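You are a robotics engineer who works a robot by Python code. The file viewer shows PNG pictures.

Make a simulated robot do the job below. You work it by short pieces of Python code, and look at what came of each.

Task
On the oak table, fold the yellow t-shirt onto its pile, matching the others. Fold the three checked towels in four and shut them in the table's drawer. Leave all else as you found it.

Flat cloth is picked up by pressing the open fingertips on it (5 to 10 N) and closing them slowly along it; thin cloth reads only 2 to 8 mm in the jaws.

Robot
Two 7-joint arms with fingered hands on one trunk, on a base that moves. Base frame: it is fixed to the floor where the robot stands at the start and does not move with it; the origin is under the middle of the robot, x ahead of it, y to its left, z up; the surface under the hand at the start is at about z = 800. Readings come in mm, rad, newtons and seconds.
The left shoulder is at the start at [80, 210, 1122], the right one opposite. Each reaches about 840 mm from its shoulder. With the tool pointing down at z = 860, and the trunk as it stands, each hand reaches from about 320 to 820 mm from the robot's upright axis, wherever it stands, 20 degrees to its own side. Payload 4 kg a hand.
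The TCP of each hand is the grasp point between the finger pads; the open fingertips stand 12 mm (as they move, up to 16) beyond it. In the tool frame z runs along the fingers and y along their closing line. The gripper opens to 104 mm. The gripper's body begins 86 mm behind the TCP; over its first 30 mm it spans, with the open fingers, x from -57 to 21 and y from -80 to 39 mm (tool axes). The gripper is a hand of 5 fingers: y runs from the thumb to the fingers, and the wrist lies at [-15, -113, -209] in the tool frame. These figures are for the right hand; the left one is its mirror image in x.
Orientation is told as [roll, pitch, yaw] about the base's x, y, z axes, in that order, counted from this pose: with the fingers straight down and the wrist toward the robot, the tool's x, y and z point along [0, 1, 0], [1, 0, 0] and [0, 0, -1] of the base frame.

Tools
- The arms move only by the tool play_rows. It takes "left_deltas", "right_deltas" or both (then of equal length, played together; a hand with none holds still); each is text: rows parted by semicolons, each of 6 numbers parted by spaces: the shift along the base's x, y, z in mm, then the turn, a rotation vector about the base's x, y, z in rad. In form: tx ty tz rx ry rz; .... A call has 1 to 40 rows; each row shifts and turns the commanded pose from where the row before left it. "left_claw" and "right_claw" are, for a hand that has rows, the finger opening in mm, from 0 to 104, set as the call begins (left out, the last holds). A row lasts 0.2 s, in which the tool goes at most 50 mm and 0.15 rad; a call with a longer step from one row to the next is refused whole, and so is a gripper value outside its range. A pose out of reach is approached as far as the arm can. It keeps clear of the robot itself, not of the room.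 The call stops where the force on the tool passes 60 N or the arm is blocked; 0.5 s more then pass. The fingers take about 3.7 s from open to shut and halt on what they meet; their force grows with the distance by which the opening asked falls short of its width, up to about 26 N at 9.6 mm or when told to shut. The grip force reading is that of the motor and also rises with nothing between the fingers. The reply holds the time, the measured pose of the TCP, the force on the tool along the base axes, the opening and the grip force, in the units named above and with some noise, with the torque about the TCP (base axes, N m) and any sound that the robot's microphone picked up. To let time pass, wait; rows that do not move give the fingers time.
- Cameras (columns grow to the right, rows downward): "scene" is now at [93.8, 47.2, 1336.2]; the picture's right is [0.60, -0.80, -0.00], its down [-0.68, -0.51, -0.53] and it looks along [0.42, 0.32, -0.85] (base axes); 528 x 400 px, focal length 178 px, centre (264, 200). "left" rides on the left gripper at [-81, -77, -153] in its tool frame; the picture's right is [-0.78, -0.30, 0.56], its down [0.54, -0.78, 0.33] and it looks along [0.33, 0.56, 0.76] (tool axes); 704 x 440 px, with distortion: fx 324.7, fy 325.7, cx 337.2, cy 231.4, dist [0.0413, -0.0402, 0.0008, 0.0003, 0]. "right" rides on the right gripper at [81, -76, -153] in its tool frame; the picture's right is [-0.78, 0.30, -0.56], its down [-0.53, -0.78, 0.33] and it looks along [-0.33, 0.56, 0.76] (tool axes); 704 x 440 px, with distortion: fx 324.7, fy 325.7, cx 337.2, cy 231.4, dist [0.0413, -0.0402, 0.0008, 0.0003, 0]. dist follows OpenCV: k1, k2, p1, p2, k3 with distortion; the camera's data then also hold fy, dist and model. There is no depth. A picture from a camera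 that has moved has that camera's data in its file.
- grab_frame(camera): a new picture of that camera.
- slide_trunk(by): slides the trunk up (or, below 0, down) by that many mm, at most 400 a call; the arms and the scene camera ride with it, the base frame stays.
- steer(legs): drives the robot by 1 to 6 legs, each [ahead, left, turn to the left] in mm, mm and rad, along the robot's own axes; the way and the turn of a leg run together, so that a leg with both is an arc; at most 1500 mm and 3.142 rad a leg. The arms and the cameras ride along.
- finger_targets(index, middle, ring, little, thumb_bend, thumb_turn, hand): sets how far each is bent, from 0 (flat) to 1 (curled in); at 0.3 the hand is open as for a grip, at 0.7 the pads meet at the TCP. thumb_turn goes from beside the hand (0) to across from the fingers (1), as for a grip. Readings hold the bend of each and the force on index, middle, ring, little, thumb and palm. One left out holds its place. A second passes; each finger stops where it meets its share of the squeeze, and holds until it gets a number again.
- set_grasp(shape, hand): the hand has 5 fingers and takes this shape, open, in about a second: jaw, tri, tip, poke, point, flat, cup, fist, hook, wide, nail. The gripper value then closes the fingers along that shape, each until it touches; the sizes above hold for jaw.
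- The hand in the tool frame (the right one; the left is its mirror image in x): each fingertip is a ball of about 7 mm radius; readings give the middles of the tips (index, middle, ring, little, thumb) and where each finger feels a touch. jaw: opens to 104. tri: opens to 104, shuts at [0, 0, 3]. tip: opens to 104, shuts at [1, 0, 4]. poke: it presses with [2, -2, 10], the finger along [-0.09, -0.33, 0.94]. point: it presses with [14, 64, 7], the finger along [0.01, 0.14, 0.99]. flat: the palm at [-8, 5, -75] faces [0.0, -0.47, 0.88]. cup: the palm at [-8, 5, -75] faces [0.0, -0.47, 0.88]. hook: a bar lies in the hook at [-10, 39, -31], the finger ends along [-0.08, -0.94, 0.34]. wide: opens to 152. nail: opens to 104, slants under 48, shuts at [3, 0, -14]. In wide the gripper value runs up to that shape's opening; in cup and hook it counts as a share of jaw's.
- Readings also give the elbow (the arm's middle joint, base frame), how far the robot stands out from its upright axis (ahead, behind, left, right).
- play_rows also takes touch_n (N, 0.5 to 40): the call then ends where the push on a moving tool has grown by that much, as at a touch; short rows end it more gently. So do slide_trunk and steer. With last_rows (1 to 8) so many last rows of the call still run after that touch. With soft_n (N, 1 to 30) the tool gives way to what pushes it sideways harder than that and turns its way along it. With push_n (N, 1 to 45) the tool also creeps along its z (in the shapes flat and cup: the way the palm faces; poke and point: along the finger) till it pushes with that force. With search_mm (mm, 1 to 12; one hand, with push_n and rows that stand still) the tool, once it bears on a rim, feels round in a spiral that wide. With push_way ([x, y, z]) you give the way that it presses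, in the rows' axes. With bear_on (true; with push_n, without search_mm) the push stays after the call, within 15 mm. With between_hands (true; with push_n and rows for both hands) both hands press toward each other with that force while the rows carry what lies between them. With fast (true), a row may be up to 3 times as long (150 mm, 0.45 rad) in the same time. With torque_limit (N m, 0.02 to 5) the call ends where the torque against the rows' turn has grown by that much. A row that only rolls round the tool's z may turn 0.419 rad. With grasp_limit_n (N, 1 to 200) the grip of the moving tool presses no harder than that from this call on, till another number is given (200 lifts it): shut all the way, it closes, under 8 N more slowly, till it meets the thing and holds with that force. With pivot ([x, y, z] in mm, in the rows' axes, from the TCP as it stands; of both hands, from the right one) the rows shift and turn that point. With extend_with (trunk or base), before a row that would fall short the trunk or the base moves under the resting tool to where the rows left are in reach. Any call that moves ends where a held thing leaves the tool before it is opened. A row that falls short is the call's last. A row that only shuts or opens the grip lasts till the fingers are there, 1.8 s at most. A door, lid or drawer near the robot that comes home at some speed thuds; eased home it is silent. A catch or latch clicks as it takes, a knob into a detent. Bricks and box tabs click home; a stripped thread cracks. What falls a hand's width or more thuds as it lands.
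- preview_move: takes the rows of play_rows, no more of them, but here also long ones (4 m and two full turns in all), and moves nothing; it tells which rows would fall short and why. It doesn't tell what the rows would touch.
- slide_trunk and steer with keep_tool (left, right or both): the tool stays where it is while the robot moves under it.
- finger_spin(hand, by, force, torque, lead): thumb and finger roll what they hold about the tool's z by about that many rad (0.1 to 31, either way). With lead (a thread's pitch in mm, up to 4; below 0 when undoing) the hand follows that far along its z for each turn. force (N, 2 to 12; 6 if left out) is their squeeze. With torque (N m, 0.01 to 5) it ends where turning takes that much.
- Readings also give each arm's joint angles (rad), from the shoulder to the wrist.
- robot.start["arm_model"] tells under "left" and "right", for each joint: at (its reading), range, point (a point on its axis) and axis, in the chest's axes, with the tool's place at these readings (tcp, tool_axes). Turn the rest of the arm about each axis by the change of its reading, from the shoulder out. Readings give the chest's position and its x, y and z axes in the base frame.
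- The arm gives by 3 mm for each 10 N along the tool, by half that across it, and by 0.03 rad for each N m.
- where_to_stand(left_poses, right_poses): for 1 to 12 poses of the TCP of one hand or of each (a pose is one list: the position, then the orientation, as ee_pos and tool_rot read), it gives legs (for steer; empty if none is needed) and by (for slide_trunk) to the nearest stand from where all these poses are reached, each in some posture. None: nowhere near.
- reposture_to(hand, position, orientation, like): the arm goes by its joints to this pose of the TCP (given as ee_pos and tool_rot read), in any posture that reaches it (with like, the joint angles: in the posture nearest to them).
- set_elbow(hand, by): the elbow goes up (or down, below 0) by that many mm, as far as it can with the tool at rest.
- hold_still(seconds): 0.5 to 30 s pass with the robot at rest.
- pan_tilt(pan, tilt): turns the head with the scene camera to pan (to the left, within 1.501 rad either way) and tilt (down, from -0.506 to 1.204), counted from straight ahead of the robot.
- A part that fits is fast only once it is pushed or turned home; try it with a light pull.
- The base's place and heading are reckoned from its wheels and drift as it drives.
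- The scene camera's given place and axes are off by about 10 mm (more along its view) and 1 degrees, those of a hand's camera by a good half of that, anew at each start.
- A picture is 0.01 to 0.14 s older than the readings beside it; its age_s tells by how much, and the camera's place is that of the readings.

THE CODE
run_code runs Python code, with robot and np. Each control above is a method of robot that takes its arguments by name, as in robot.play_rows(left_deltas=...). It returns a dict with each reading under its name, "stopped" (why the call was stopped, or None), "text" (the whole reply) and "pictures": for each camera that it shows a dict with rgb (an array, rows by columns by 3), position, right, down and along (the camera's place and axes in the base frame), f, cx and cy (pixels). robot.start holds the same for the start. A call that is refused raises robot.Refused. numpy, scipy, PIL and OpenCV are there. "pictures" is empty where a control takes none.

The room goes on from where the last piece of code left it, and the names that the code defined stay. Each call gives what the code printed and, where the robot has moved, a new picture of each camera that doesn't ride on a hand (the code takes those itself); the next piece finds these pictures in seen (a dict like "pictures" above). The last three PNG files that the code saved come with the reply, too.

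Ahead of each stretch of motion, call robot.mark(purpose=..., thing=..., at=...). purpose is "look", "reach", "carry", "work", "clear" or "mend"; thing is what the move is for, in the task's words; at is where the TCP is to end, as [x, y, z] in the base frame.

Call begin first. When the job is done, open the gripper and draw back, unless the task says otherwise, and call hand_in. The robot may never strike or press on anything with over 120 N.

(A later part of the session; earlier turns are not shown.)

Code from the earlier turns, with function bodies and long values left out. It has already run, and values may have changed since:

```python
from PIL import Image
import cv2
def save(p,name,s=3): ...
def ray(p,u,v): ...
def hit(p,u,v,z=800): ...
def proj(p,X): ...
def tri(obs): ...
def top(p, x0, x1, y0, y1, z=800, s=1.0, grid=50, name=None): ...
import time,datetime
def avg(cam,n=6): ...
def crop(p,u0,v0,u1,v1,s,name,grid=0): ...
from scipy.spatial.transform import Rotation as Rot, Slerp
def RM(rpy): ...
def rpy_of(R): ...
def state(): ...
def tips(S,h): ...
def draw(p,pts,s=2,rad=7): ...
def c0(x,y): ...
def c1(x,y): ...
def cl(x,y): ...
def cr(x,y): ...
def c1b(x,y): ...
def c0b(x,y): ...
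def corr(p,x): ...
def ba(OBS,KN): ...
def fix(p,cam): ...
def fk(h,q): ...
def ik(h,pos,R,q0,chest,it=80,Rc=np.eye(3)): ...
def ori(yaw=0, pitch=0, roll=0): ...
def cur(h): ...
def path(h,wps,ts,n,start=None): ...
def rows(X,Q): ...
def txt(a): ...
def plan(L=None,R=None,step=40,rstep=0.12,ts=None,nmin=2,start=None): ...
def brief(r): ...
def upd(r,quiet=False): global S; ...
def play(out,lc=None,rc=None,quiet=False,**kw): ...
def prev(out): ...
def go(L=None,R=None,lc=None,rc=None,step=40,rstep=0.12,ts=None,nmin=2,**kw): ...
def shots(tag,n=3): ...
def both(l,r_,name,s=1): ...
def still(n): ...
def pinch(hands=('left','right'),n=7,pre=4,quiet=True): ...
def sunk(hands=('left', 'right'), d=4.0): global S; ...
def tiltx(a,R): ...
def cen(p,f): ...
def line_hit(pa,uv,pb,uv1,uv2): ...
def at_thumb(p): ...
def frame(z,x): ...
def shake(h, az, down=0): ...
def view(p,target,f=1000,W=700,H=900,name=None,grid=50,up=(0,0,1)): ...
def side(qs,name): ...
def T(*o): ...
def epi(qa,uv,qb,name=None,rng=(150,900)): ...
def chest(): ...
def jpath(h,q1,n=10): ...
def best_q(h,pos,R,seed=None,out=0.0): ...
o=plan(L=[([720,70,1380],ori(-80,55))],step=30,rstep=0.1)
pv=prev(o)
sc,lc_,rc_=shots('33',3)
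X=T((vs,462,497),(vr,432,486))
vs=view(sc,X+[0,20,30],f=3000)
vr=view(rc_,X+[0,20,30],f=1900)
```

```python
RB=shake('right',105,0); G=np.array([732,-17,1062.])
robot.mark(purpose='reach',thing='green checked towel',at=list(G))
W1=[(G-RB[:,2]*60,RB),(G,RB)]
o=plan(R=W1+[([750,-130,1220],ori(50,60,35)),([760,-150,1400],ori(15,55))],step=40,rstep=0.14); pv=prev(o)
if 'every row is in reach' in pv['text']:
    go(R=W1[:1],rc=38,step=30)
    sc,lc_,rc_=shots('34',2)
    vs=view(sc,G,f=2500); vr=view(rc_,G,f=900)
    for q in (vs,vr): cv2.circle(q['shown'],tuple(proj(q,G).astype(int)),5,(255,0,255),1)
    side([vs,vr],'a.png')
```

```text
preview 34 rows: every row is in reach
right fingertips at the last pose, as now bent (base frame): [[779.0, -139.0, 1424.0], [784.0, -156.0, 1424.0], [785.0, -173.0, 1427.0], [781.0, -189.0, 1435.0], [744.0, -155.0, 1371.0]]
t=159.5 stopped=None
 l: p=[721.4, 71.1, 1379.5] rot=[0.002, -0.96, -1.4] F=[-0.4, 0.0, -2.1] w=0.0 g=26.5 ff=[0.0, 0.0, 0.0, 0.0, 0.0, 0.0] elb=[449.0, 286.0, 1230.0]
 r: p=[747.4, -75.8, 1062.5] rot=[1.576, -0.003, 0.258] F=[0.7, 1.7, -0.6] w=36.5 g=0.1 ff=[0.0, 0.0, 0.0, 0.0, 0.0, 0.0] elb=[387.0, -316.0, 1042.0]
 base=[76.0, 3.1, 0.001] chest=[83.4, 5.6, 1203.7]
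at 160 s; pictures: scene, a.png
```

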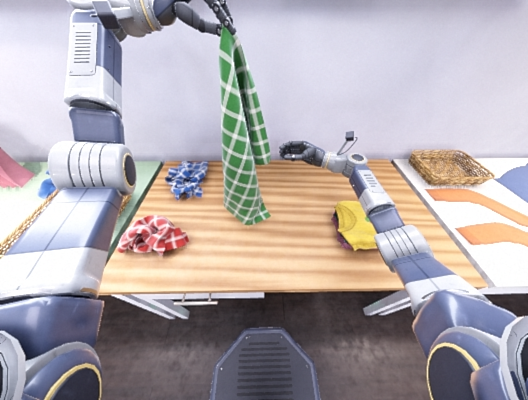

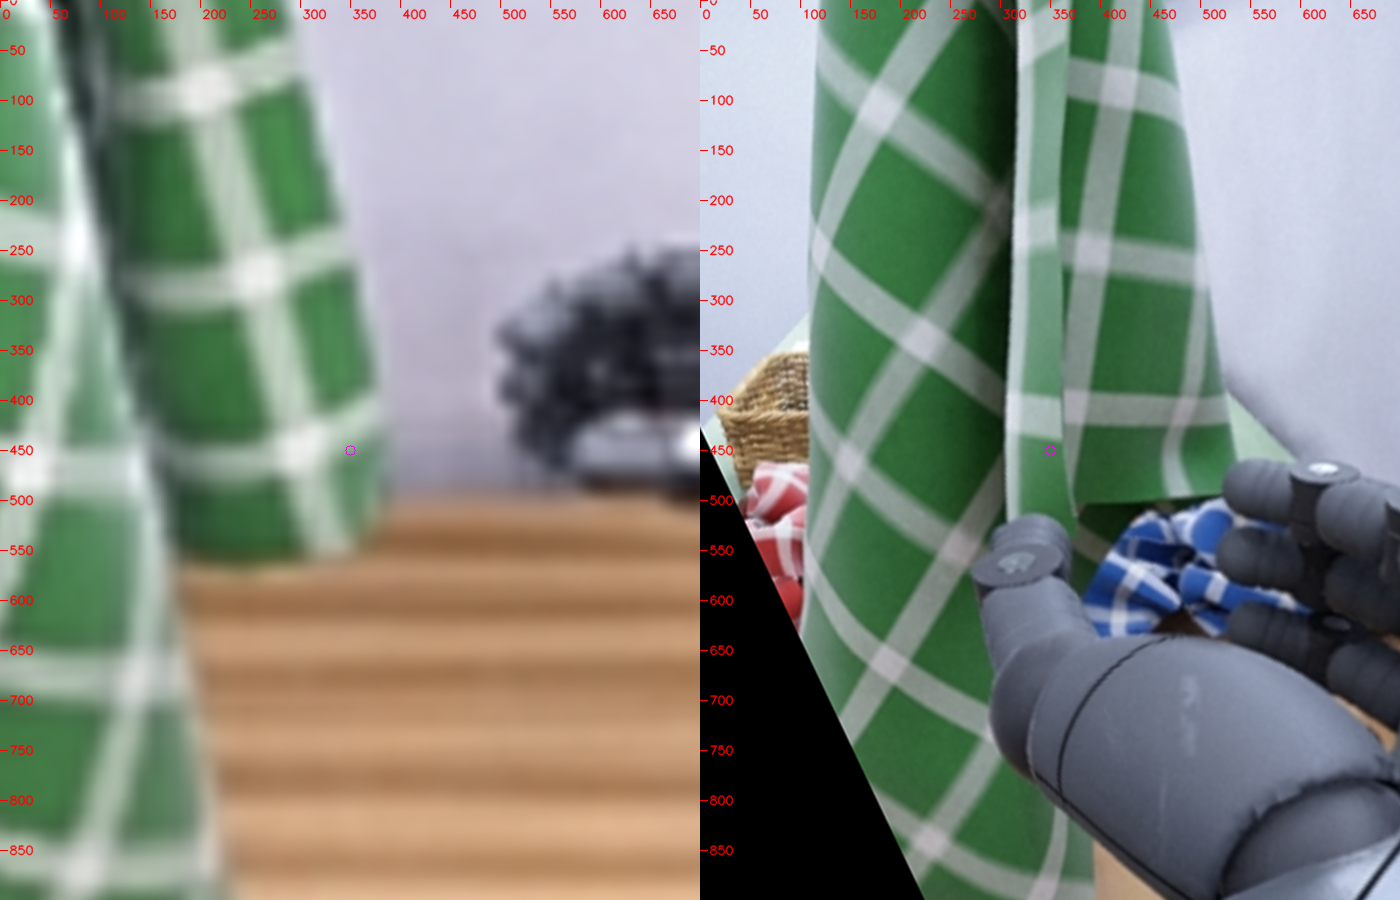

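```python
go(R=[(G+[0,1,0],RB)],step=15,quiet=True)
upd(robot.play_rows(right_deltas=still(2),right_claw=0),True)
r1=fix(avg('right',1),'r')
robot.mark(purpose='work',thing='green checked towel',at=[740,-150,1390])
o=plan(L=[([730,110,1385],ori(-75,55)),([740,175,1390],ori(-65,55))],R=[([745,-120,1200],ori(55,60,40)),([740,-150,1390],ori(15,55))],step=30,rstep=0.12); pv=prev(o)
dd=np.linalg.norm((cur('left')[0]+np.cumsum(o['left'][:,:3],0))-(cur('right')[0]+np.cumsum(o['right'][:,:3],0)),axis=1); print(dd.round())
if 'every row is in reach' in pv['text'] and dd.max()<333:
    play(o); time.sleep(1.5)
    sc,lc_,rc_=shots('35',3); both(lc_,rc_,'b.png'); crop(sc,160,0,370,250,5,'a.png',10); Image.fromarray(r1['rgb']).save('c.png')
```

```text
preview 24 rows: right hand would fall short: row 10, 11 (row 10: joint 4 at its end (1 is at the shoulder); short by 9.0 mm and 0.07 rad; another posture of the arm reaches the last pose; with extend_with the robot looks for a place from which the rows are in reach)
left fingertips at the last pose, as now bent (base frame): [[734.0, 165.0, 1390.0], [749.0, 175.0, 1387.0], [764.0, 186.0, 1390.0], [773.0, 200.0, 1398.0], [737.0, 173.0, 1386.0]]
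right fingertips at the last pose, as now bent (base frame): [[743.0, -142.0, 1390.0], [746.0, -161.0, 1388.0], [747.0, -177.0, 1389.0], [743.0, -192.0, 1399.0], [739.0, -150.0, 1383.0]]
[328. 326. 322. 317. 312. 309. 306. 303. 301. 299. 297. 294. 293. 293. 293. 295. 298. 302. 306. 312. 317. 321. 323. 325.]
at 165 s; pictures: scene
```

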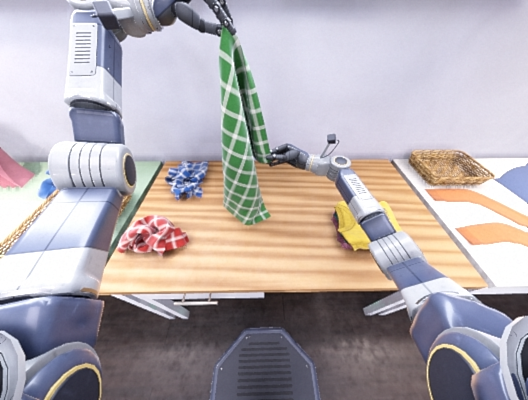

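```python
def mid(Ra,Rb,t=0.5): return Slerp([0,1],Rot.from_matrix([Ra,Rb]))(t).as_matrix()
def dists(o): return np.linalg.norm((cur('left')[0]+np.cumsum(o['left'][:,:3],0))-(cur('right')[0]+np.cumsum(o['right'][:,:3],0)),axis=1)
o=plan(L=[([730,110,1385],ori(-75,55)),([740,175,1390],ori(-65,55))],R=[([735,-120,1200],mid(cur('right')[1],ori(15,55))),([740,-150,1390],ori(15,55))],step=30,rstep=0.12); pv=prev(o)
if 'every row is in reach' in pv['text'] and dists(o).max()<333:
    play(o); time.sleep(1.5)
    sc,lc_,rc_=shots('35',3); both(lc_,rc_,'b.png'); crop(sc,160,0,370,250,5,'a.png',10); Image.fromarray(r1['rgb']).save('c.png')
```

```text
preview 16 rows: every row is in reach
left fingertips at the last pose, as now bent (base frame): [[735.0, 165.0, 1390.0], [749.0, 174.0, 1387.0], [764.0, 186.0, 1390.0], [773.0, 200.0, 1398.0], [738.0, 173.0, 1386.0]]
right fingertips at the last pose, as now bent (base frame): [[743.0, -142.0, 1389.0], [746.0, -161.0, 1387.0], [747.0, -177.0, 1389.0], [743.0, -192.0, 1398.0], [739.0, -150.0, 1383.0]]
t=169.7 stopped=None
 l: p=[739.6, 174.8, 1389.4] rot=[-0.005, -0.958, -1.129] F=[-0.8, -3.3, -1.0] w=0.0 g=26.3 ff=[0.1, 0.1, 0.0, 0.0, 0.0, 0.0] elb=[429.0, 345.0, 1219.0]
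 r: p=[739.9, -149.1, 1389.9] rot=[0.01, -0.953, 0.25] F=[0.2, 3.2, -1.8] w=0.0 g=26.1 ff=[0.0, 0.0, 0.0, 0.0, 0.0, 0.0] elb=[360.0, -423.0, 1252.0]
 base=[76.0, 3.1, 0.001] chest=[82.9, 5.7, 1204.1]
at 172 s; pictures: scene, b.png, a.png, c.png
```

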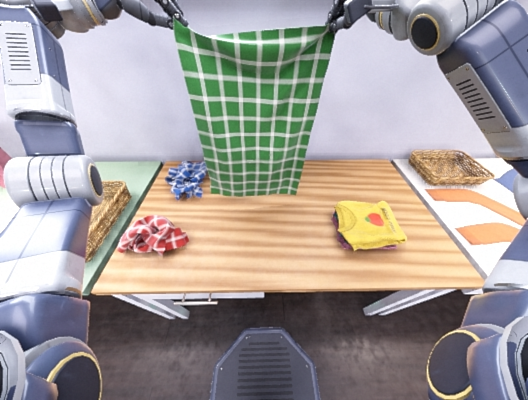

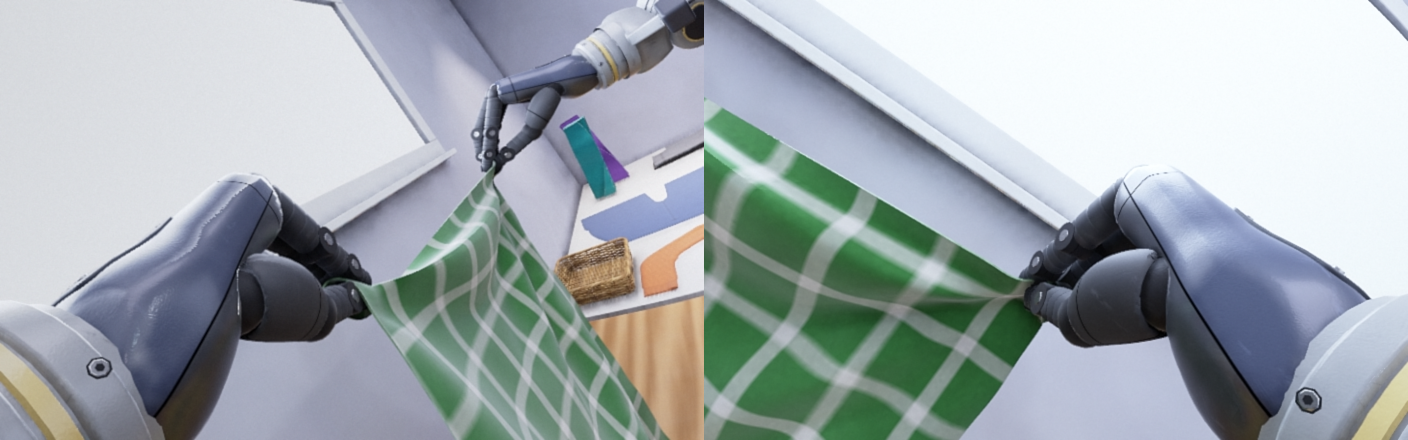

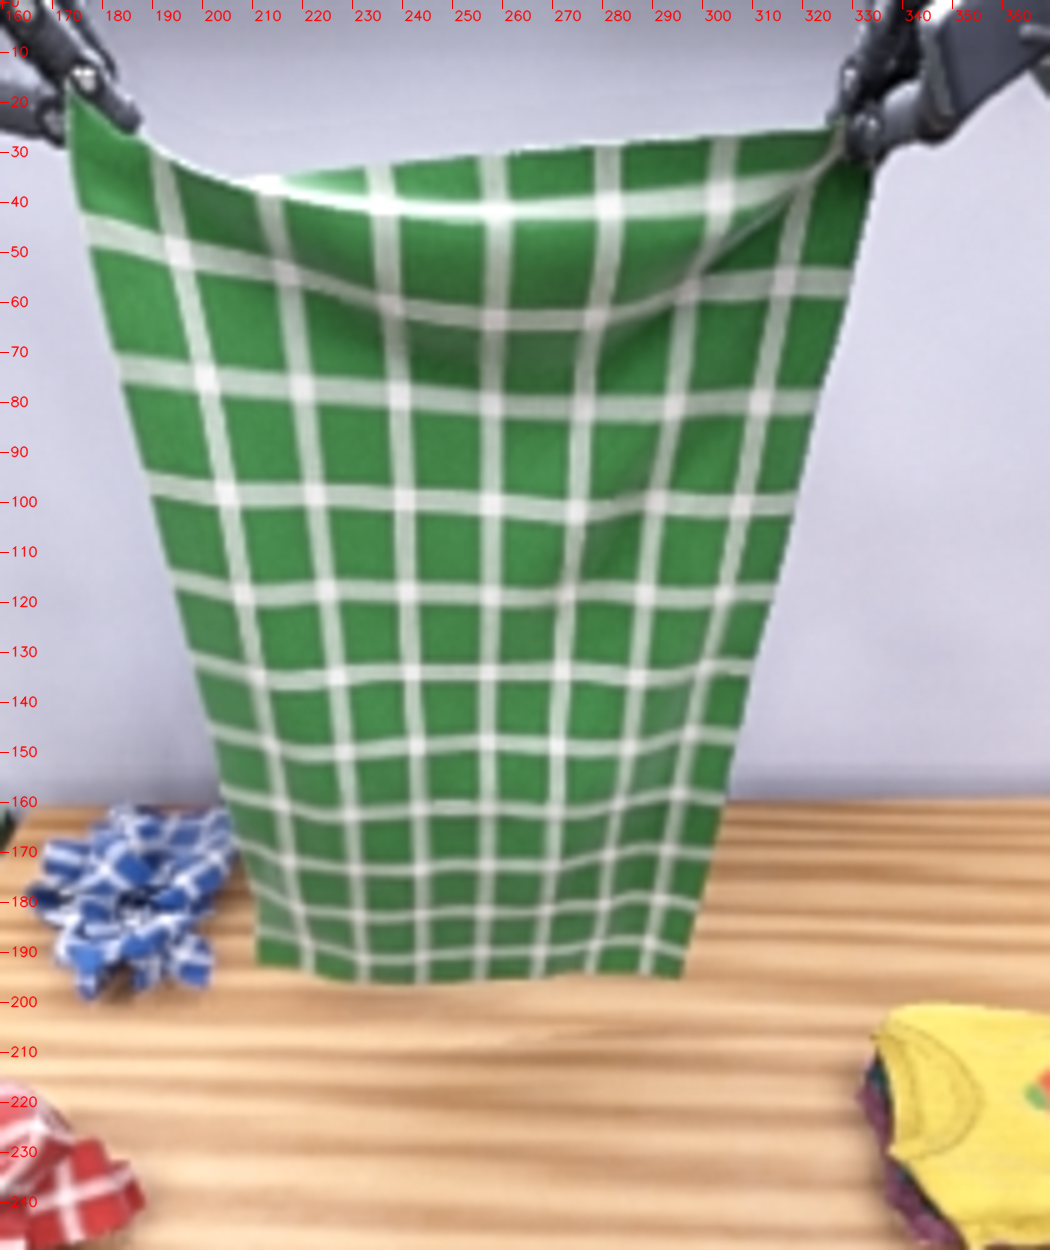

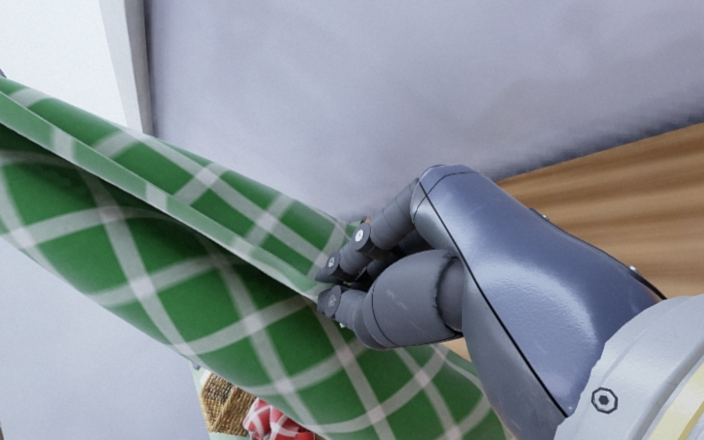

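```python
def hitx(p,u,v,x):
    o,d=ray(p,u,v); return o+d*(x-o[0])/d[0]
for uv in [(211,193),(255,195.5),(296,195.5),(257,101),(257,118),(256.5,134),(204.5,98),(307,100)]: print(uv,hitx(sc,*uv,748).round())
yl,yr=132,-192
def zpath(xe,L,yl,yr):
    # xe: where the free edge is to lie, L: cloth from pinch to free edge
    return [(xe+30,800+L+2,0),(xe-40,800+L-52,.15),(xe-170,800+L-165,.6),(xe-285,800+L-275,1)]
A=zpath(700,532,yl,yr)
WL=[([x,yl,z],ori(-65-5*f,55-10*f)) for x,z,f in A]; WR=[([x,yr,z],ori(15+45*f,55-10*f)) for x,z,f in A]
B=[(500,1030,.25),(590,975,.55),(655,895,.85),(682,826,1)]
WL2=[([x,yl,z],ori(-70+5*f,45-17*f)) for x,z,f in B]; WR2=[([x,yr,z],ori(60-50*f,45-45*f)) for x,z,f in B]
o=plan(L=WL+WL2,R=WR+WR2,step=45,rstep=0.14); pv=prev(o)
```

```text
(211, 193) [748. 227. 862.]
(255, 195.5) [748.  35. 842.]
(296, 195.5) [ 748. -149.  839.]
(257, 101) [ 748.   15. 1235.]
(257, 118) [ 748.   17. 1187.]
(256.5, 134) [ 748.   20. 1135.]
(204.5, 98) [ 748.  161. 1243.]
(307, 100) [ 748. -126. 1236.]
preview 27 rows: every row is in reach
left fingertips at the last pose, as now bent (base frame): [[677.0, 123.0, 824.0], [691.0, 133.0, 822.0], [707.0, 143.0, 827.0], [718.0, 153.0, 838.0], [679.0, 132.0, 823.0]]
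right fingertips at the last pose, as now bent (base frame): [[685.0, -185.0, 822.0], [684.0, -205.0, 822.0], [687.0, -220.0, 826.0], [692.0, -233.0, 838.0], [678.0, -193.0, 824.0]]
at 172 s; pictures: scene
```

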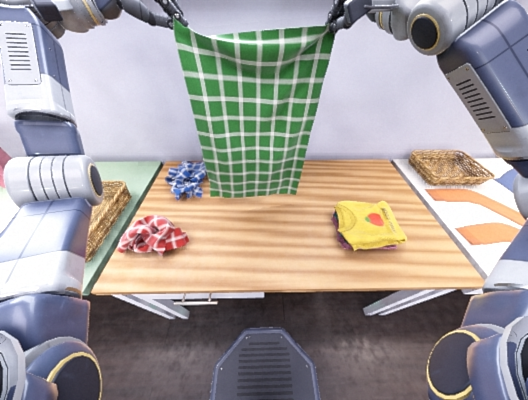

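```python
yl,yr=131,-191
A=zpath(700,525,yl,yr)
WL=[([x,yl,z],ori(-65-5*f,55-10*f)) for x,z,f in A]; WR=[([x,yr,z],ori(15+45*f,55-10*f)) for x,z,f in A]
robot.mark(purpose='work',thing='green checked towel',at=[415,yl,1050])
o=plan(L=WL,R=WR,step=22); pv=prev(o)
if 'every row is in reach' in pv['text']:
    play(o)
    sc,lc_,rc_=shots('36',3); both(lc_,rc_,'b.png'); top(sc,350,850,-330,330,z=801,s=2,name='a.png')
```

```text
preview 28 rows: every row is in reach
left fingertips at the last pose, as now bent (base frame): [[409.0, 122.0, 1050.0], [424.0, 130.0, 1047.0], [441.0, 140.0, 1050.0], [451.0, 152.0, 1060.0], [413.0, 130.0, 1046.0]]
right fingertips at the last pose, as now bent (base frame): [[412.0, -184.0, 1049.0], [428.0, -196.0, 1046.0], [439.0, -206.0, 1049.0], [448.0, -218.0, 1060.0], [414.0, -193.0, 1045.0]]
t=178.2 stopped=None
 l: p=[413.9, 129.9, 1050.5] rot=[-0.003, -0.792, -1.216] F=[-1.4, -4.1, -0.1] w=0.0 g=26.2 ff=[0.1, 0.0, 0.0, 0.0, 0.0, 0.0] elb=[166.0, 240.0, 904.0]
 r: p=[415.3, -190.2, 1050.6] rot=[-0.005, -0.794, 1.045] F=[1.5, 3.6, -0.3] w=0.0 g=25.8 ff=[0.1, 0.0, 0.0, 0.0, 0.1, 0.0] elb=[118.0, -283.0, 916.0]
 base=[76.0, 3.1, 0.001] chest=[80.4, 5.6, 1203.4]
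at 179 s; pictures: scene, b.png, a.png
```

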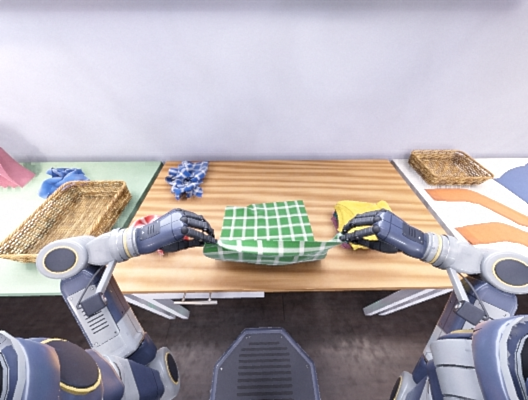

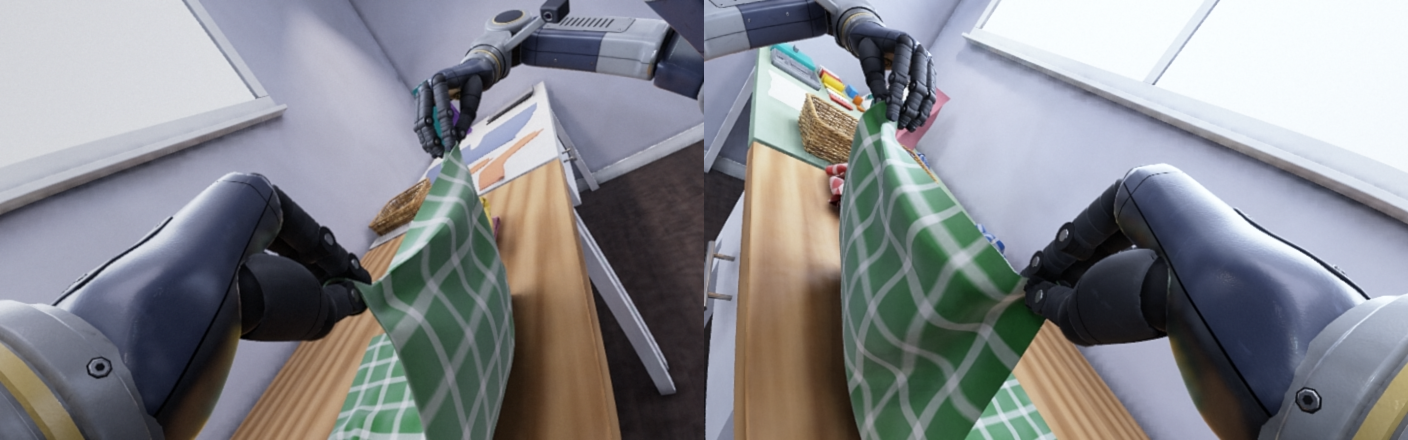

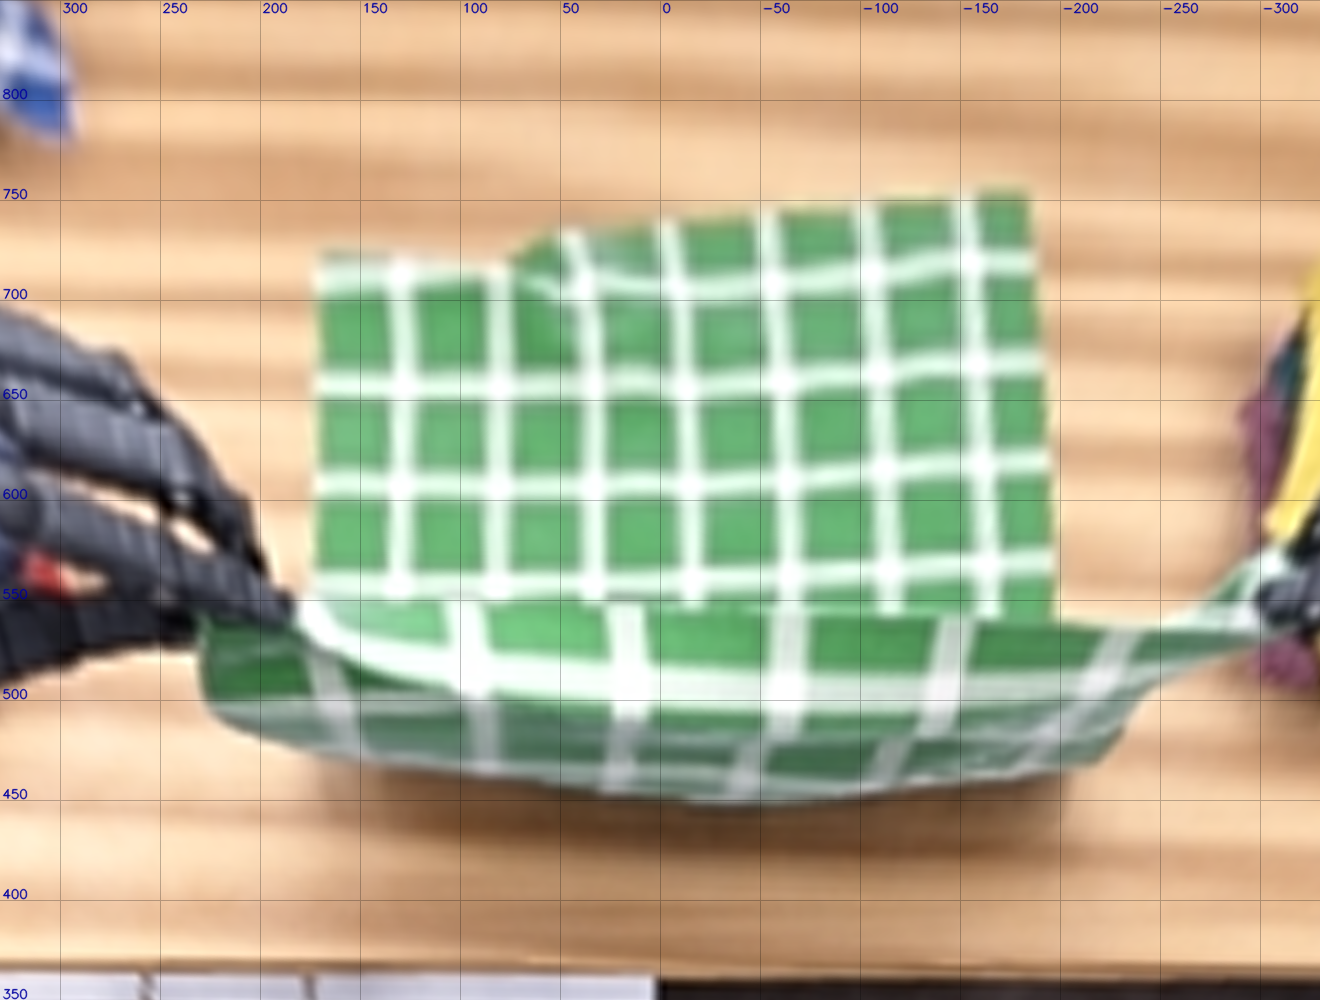

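```python
robot.mark(purpose='mend',thing='green checked towel',at=[410,130,1195])
yl,yr=131,-187
o=plan(L=[([410,yl,1195],ori(-70,45))],R=[([410,yr,1195],ori(60,45))],step=20); pv=prev(o)
if 'every row is in reach' in pv['text']:
    play(o)
    sc,lc_,rc_=shots('37',3); both(lc_,rc_,'b.png'); top(sc,350,850,-330,330,z=801,s=2,name='a.png')
```

```text
preview 8 rows: every row is in reach
left fingertips at the last pose, as now bent (base frame): [[405.0, 122.0, 1195.0], [420.0, 131.0, 1192.0], [437.0, 141.0, 1195.0], [448.0, 153.0, 1205.0], [408.0, 131.0, 1191.0]]
right fingertips at the last pose, as now bent (base frame): [[406.0, -180.0, 1194.0], [422.0, -190.0, 1191.0], [434.0, -203.0, 1194.0], [443.0, -215.0, 1204.0], [409.0, -189.0, 1190.0]]
t=180.5 stopped=None
 l: p=[409.3, 130.8, 1194.3] rot=[-0.002, -0.778, -1.227] F=[-0.6, -3.2, -0.6] w=0.0 g=26.6 ff=[0.0, 0.0, 0.0, 0.0, 0.0, 0.0] elb=[270.0, 372.0, 974.0]
 r: p=[409.2, -187.4, 1194.0] rot=[0.003, -0.778, 1.054] F=[-0.5, 3.9, -2.6] w=0.0 g=25.6 ff=[0.1, 0.0, 0.0, 0.0, 0.0, 0.0] elb=[171.0, -422.0, 998.0]
 base=[76.0, 3.1, 0.001] chest=[80.8, 5.5, 1204.7]
at 181 s; pictures: scene, b.png, a.png
```

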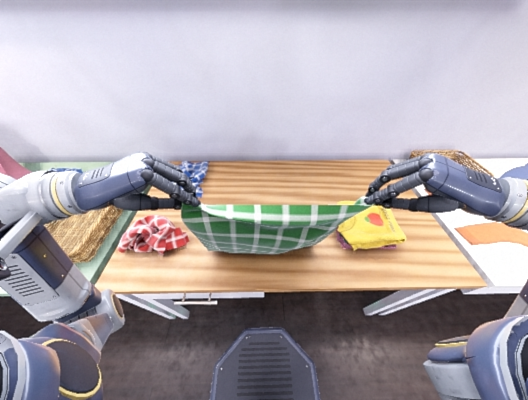

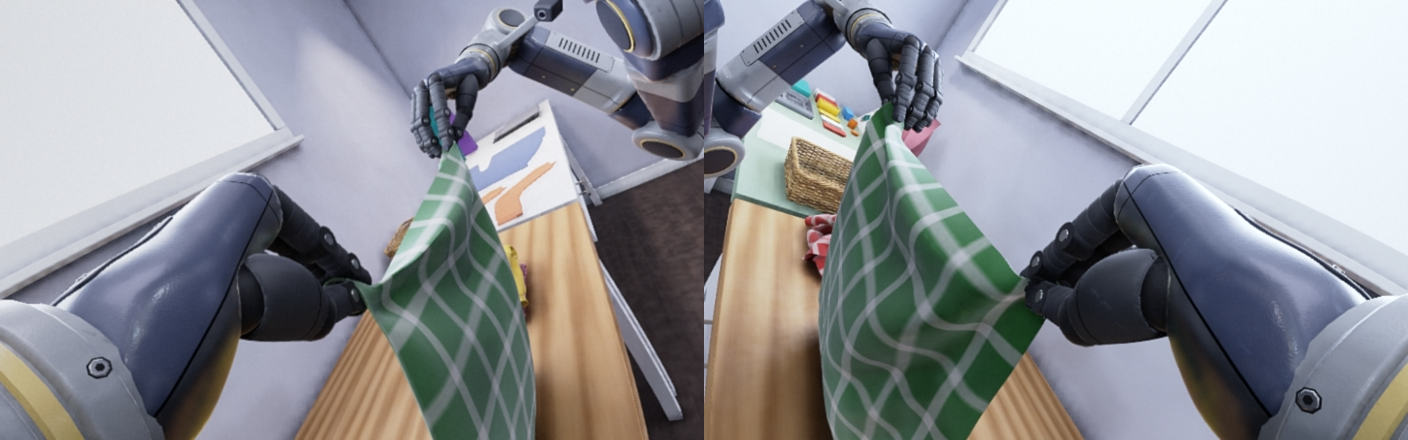

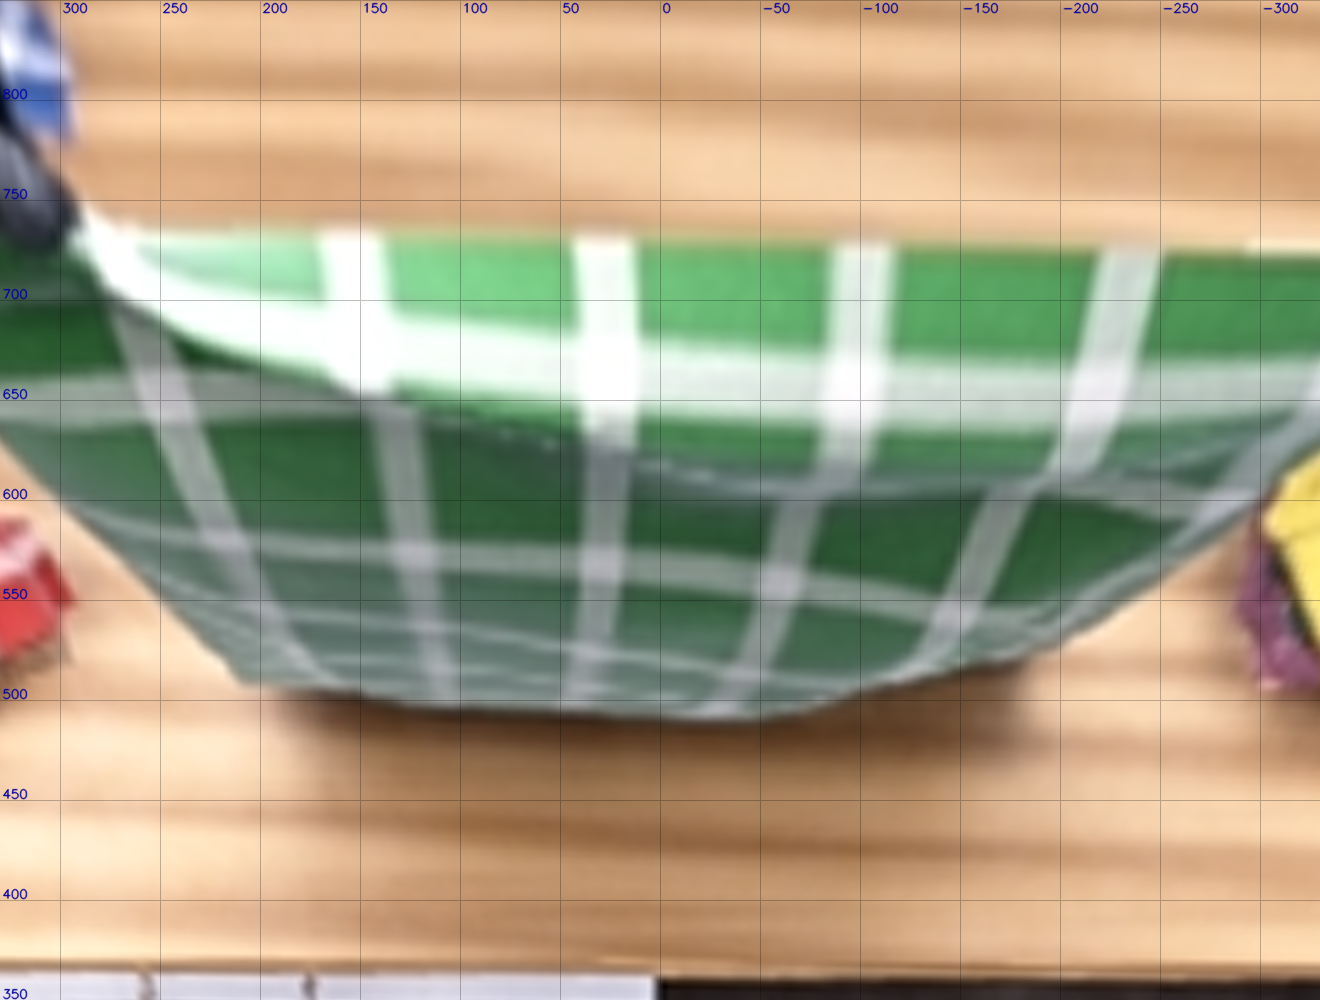

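```python
robot.mark(purpose='work',thing='green checked towel',at=[400,135,1060])
yl,yr=136,-187
o=plan(L=[([398,yl,1060],ori(-72,45))],R=[([398,yr,1060],ori(65,45))],step=22); pv=prev(o)
if 'every row is in reach' in pv['text']:
    play(o)
    sc,lc_,rc_=shots('38',3); both(lc_,rc_,'b.png'); top(sc,350,850,-330,330,z=801,s=2,name='a.png')
```

```text
preview 7 rows: every row is in reach
left fingertips at the last pose, as now bent (base frame): [[394.0, 128.0, 1060.0], [409.0, 136.0, 1058.0], [426.0, 146.0, 1061.0], [437.0, 157.0, 1070.0], [396.0, 136.0, 1056.0]]
right fingertips at the last pose, as now bent (base frame): [[395.0, -180.0, 1060.0], [411.0, -188.0, 1058.0], [424.0, -200.0, 1060.0], [434.0, -212.0, 1070.0], [398.0, -189.0, 1056.0]]
t=182.9 stopped=None
 l: p=[398.3, 135.9, 1060.7] rot=[-0.004, -0.794, -1.258] F=[-1.9, -5.3, -0.5] w=0.0 g=25.7 ff=[0.0, 0.0, 0.1, 0.0, 0.1, 0.0] elb=[170.0, 248.0, 906.0]
 r: p=[397.8, -185.7, 1061.2] rot=[0.004, -0.792, 1.127] F=[-0.9, 5.7, -0.9] w=0.0 g=25.7 ff=[0.1, 0.1, 0.0, 0.1, 0.1, 0.1] elb=[139.0, -278.0, 913.0]
 base=[76.0, 3.1, 0.001] chest=[80.4, 5.6, 1204.1]
at 183 s; pictures: scene, b.png, a.png
```

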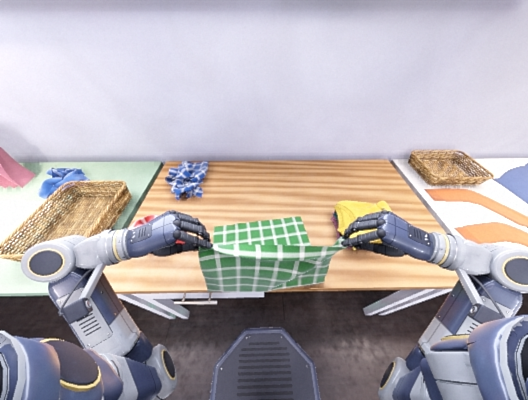

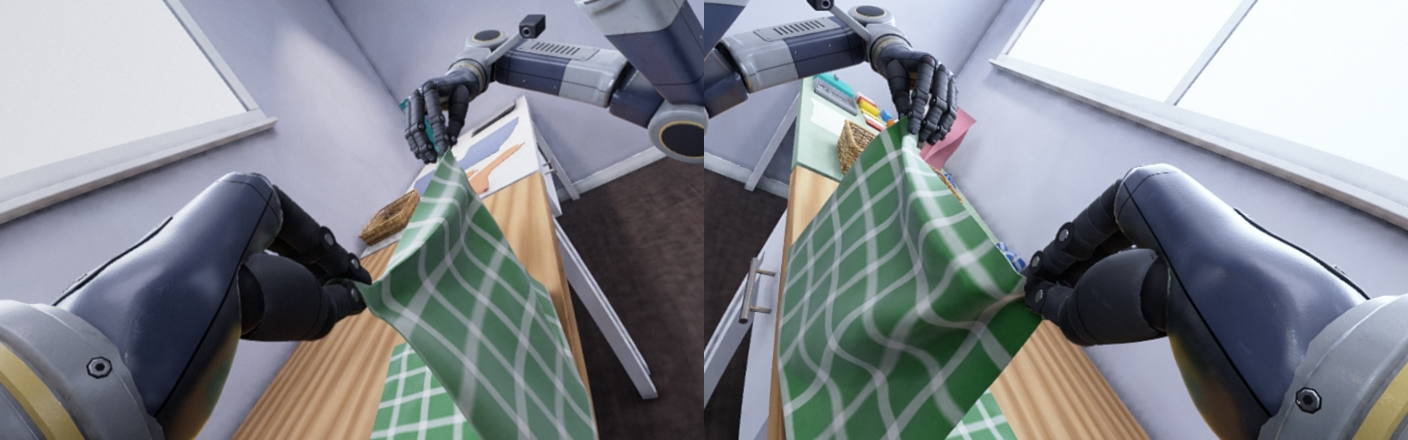

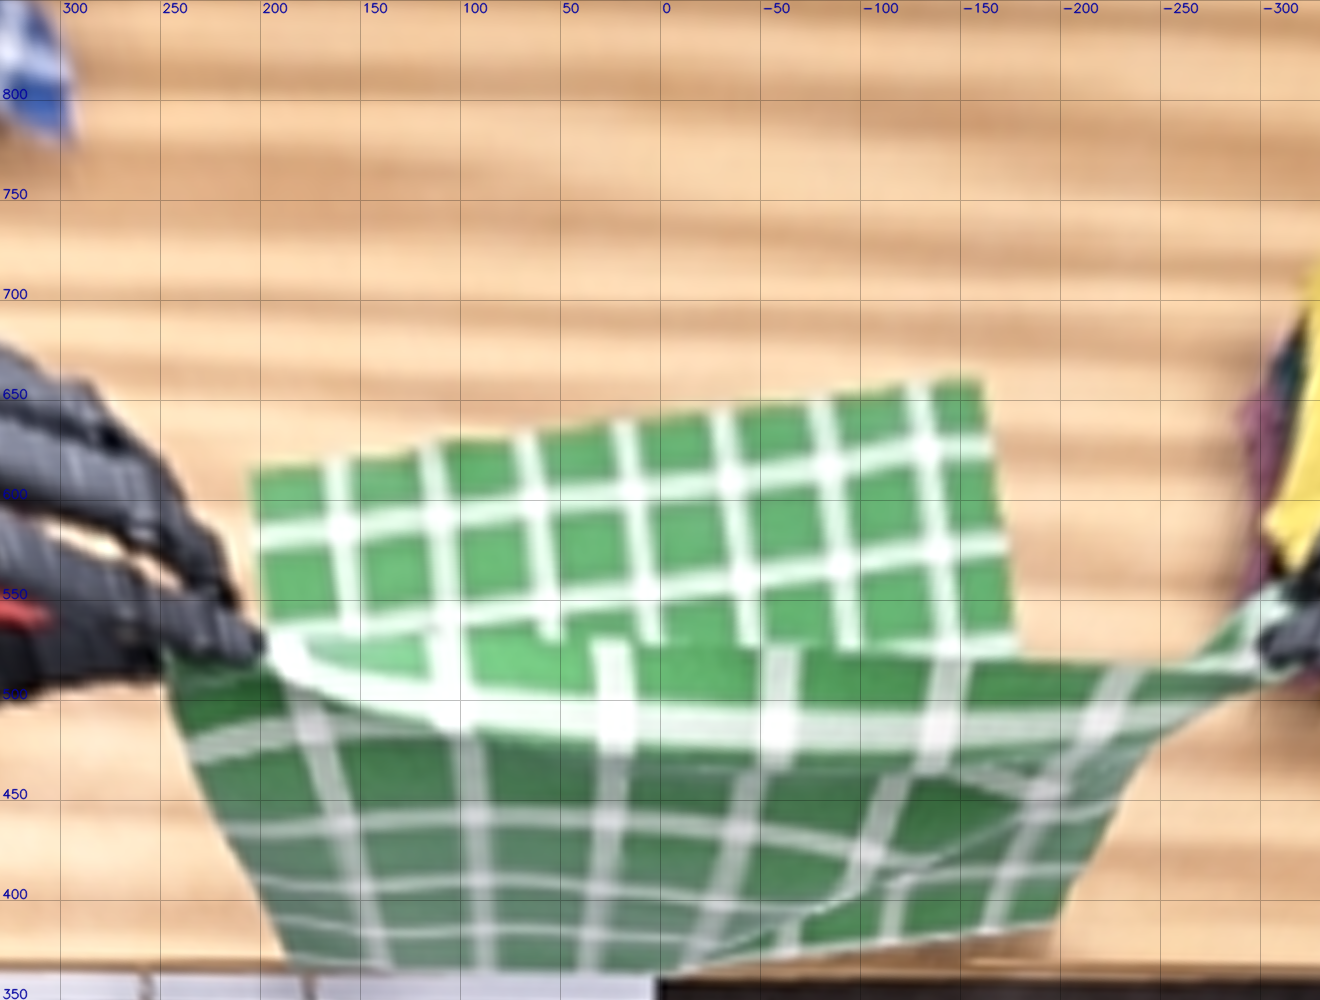

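```python
robot.mark(purpose='work',thing='green checked towel',at=[594,181,824])
WL=[([450,152,1032],ori(-68,42)),([520,168,972],ori(-64,37)),([573,178,888],ori(-62,32)),([594,181,826],ori(-60,28))]
WR=[([482,-161,1032],ori(55,35)),([562,-144,972],ori(40,22)),([618,-134,888],ori(25,8)),([639,-131,824],ori(15,0))]
o=plan(L=WL,R=WR,step=22); pv=prev(o); print(dists(o).round())
if 'every row is in reach' in pv['text']:
    play(o)
    sc,lc_,rc_=shots('39',3); both(lc_,rc_,'b.png'); top(sc,300,800,-330,330,z=804,s=2,name='a.png')
```

```text
preview 19 rows: every row is in reach
left fingertips at the last pose, as now bent (base frame): [[592.0, 173.0, 824.0], [605.0, 184.0, 822.0], [619.0, 197.0, 826.0], [629.0, 207.0, 838.0], [593.0, 183.0, 822.0]]
right fingertips at the last pose, as now bent (base frame): [[641.0, -125.0, 819.0], [645.0, -143.0, 818.0], [646.0, -160.0, 823.0], [653.0, -173.0, 835.0], [636.0, -134.0, 821.0]]
[321. 319. 317. 316. 315. 314. 314. 315. 315. 315. 315. 315. 315. 315. 315. 315. 315. 315. 315.]
t=187.4 stopped=None
 l: p=[595.1, 182.6, 825.5] rot=[0.004, -0.485, -1.047] F=[-1.3, -2.4, 0.3] w=0.0 g=26.0 ff=[0.0, 0.0, 0.0, 0.1, 0.1, 0.0] elb=[218.0, 287.0, 918.0]
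 r: p=[639.4, -132.3, 823.5] rot=[0.007, 0.003, 0.264] F=[1.3, 3.0, 1.3] w=0.0 g=25.5 ff=[0.0, 0.0, 0.1, 0.0, 0.0, 0.0] elb=[279.0, -318.0, 953.0]
 base=[76.0, 3.1, 0.001] chest=[81.9, 5.9, 1203.7]
at 187 s; pictures: scene, b.png, a.png
```

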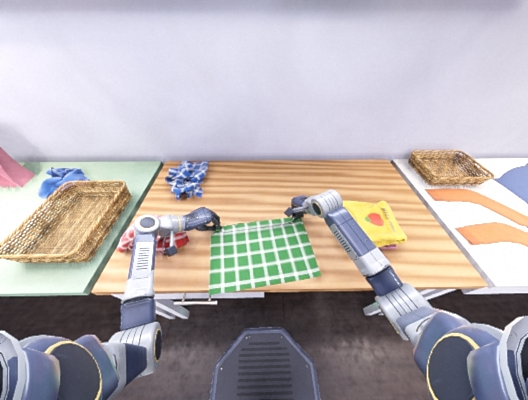

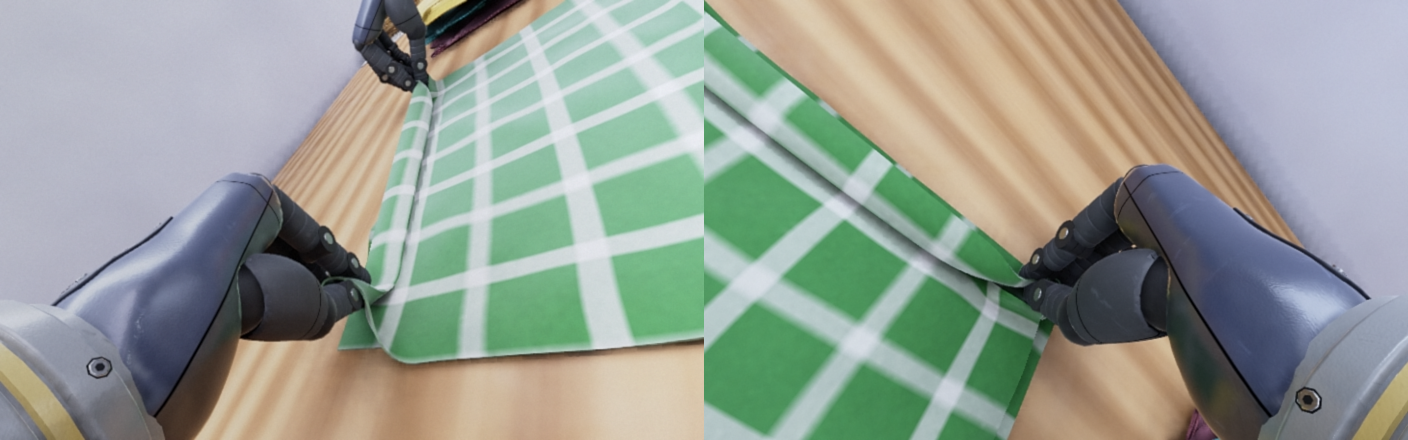

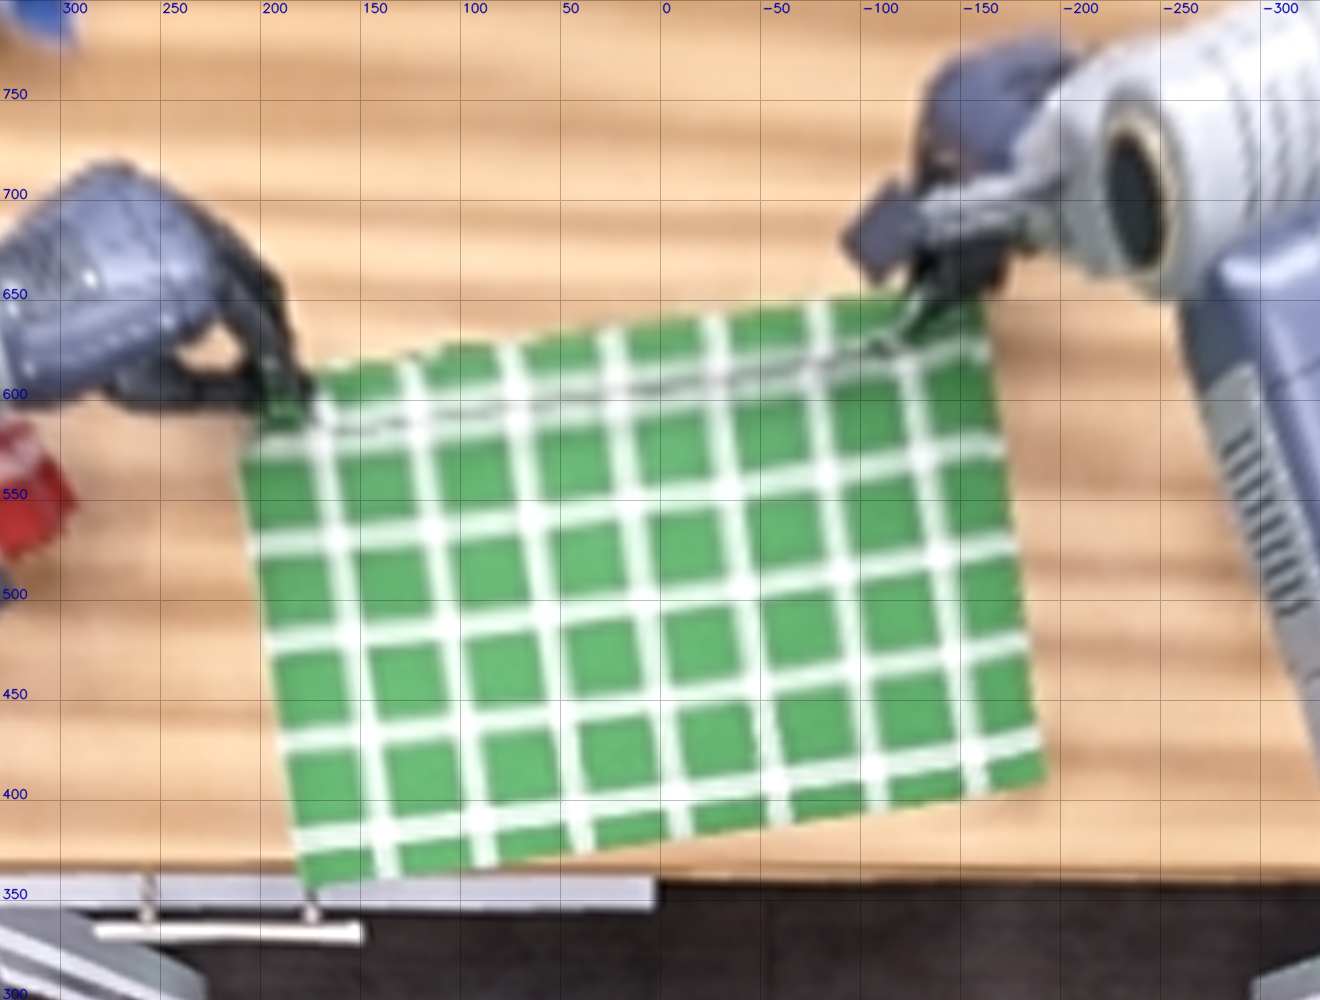

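```python
robot.mark(purpose='mend',thing='green checked towel',at=[760,130,1365])
yl,yr=130,-186
o=plan(L=[([640,160,1050],ori(-62,42)),([765,yl,1360],ori(-62,55))],R=[([660,-155,1050],ori(15,30)),([765,yr,1370],ori(15,55))],step=32); pv=prev(o); print(dists(o).round())
if 'every row is in reach' in pv['text']:
    play(o); time.sleep(2)
    sc,lc_,rc_=shots('40',3); crop(sc,160,0,370,250,5,'a.png',10)
```

```text
preview 20 rows: every row is in reach
left fingertips at the last pose, as now bent (base frame): [[761.0, 119.0, 1362.0], [777.0, 133.0, 1357.0], [790.0, 143.0, 1360.0], [798.0, 157.0, 1369.0], [764.0, 128.0, 1357.0]]
right fingertips at the last pose, as now bent (base frame): [[770.0, -177.0, 1371.0], [773.0, -196.0, 1368.0], [772.0, -214.0, 1369.0], [768.0, -229.0, 1378.0], [766.0, -184.0, 1367.0]]
[318. 318. 317. 317. 316. 316. 316. 316. 316. 315. 315. 315. 315. 316. 316. 316. 316. 316. 316. 316.]
t=192.0 stopped=None
 l: p=[765.1, 130.4, 1360.2] rot=[0.002, -0.953, -1.075] F=[-0.9, -2.4, -1.0] w=0.0 g=26.1 ff=[0.0, 0.0, 0.0, 0.0, 0.1, 0.0] elb=[439.0, 322.0, 1189.0]
 r: p=[765.2, -186.9, 1369.1] rot=[-0.009, -0.958, 0.265] F=[-0.6, 1.0, -2.9] w=0.0 g=25.8 ff=[0.0, 0.0, 0.0, 0.1, 0.0, 0.0] elb=[408.0, -363.0, 1146.0]
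 base=[76.0, 3.1, 0.001] chest=[83.2, 5.7, 1204.1]
at 195 s; pictures: scene, a.png
```

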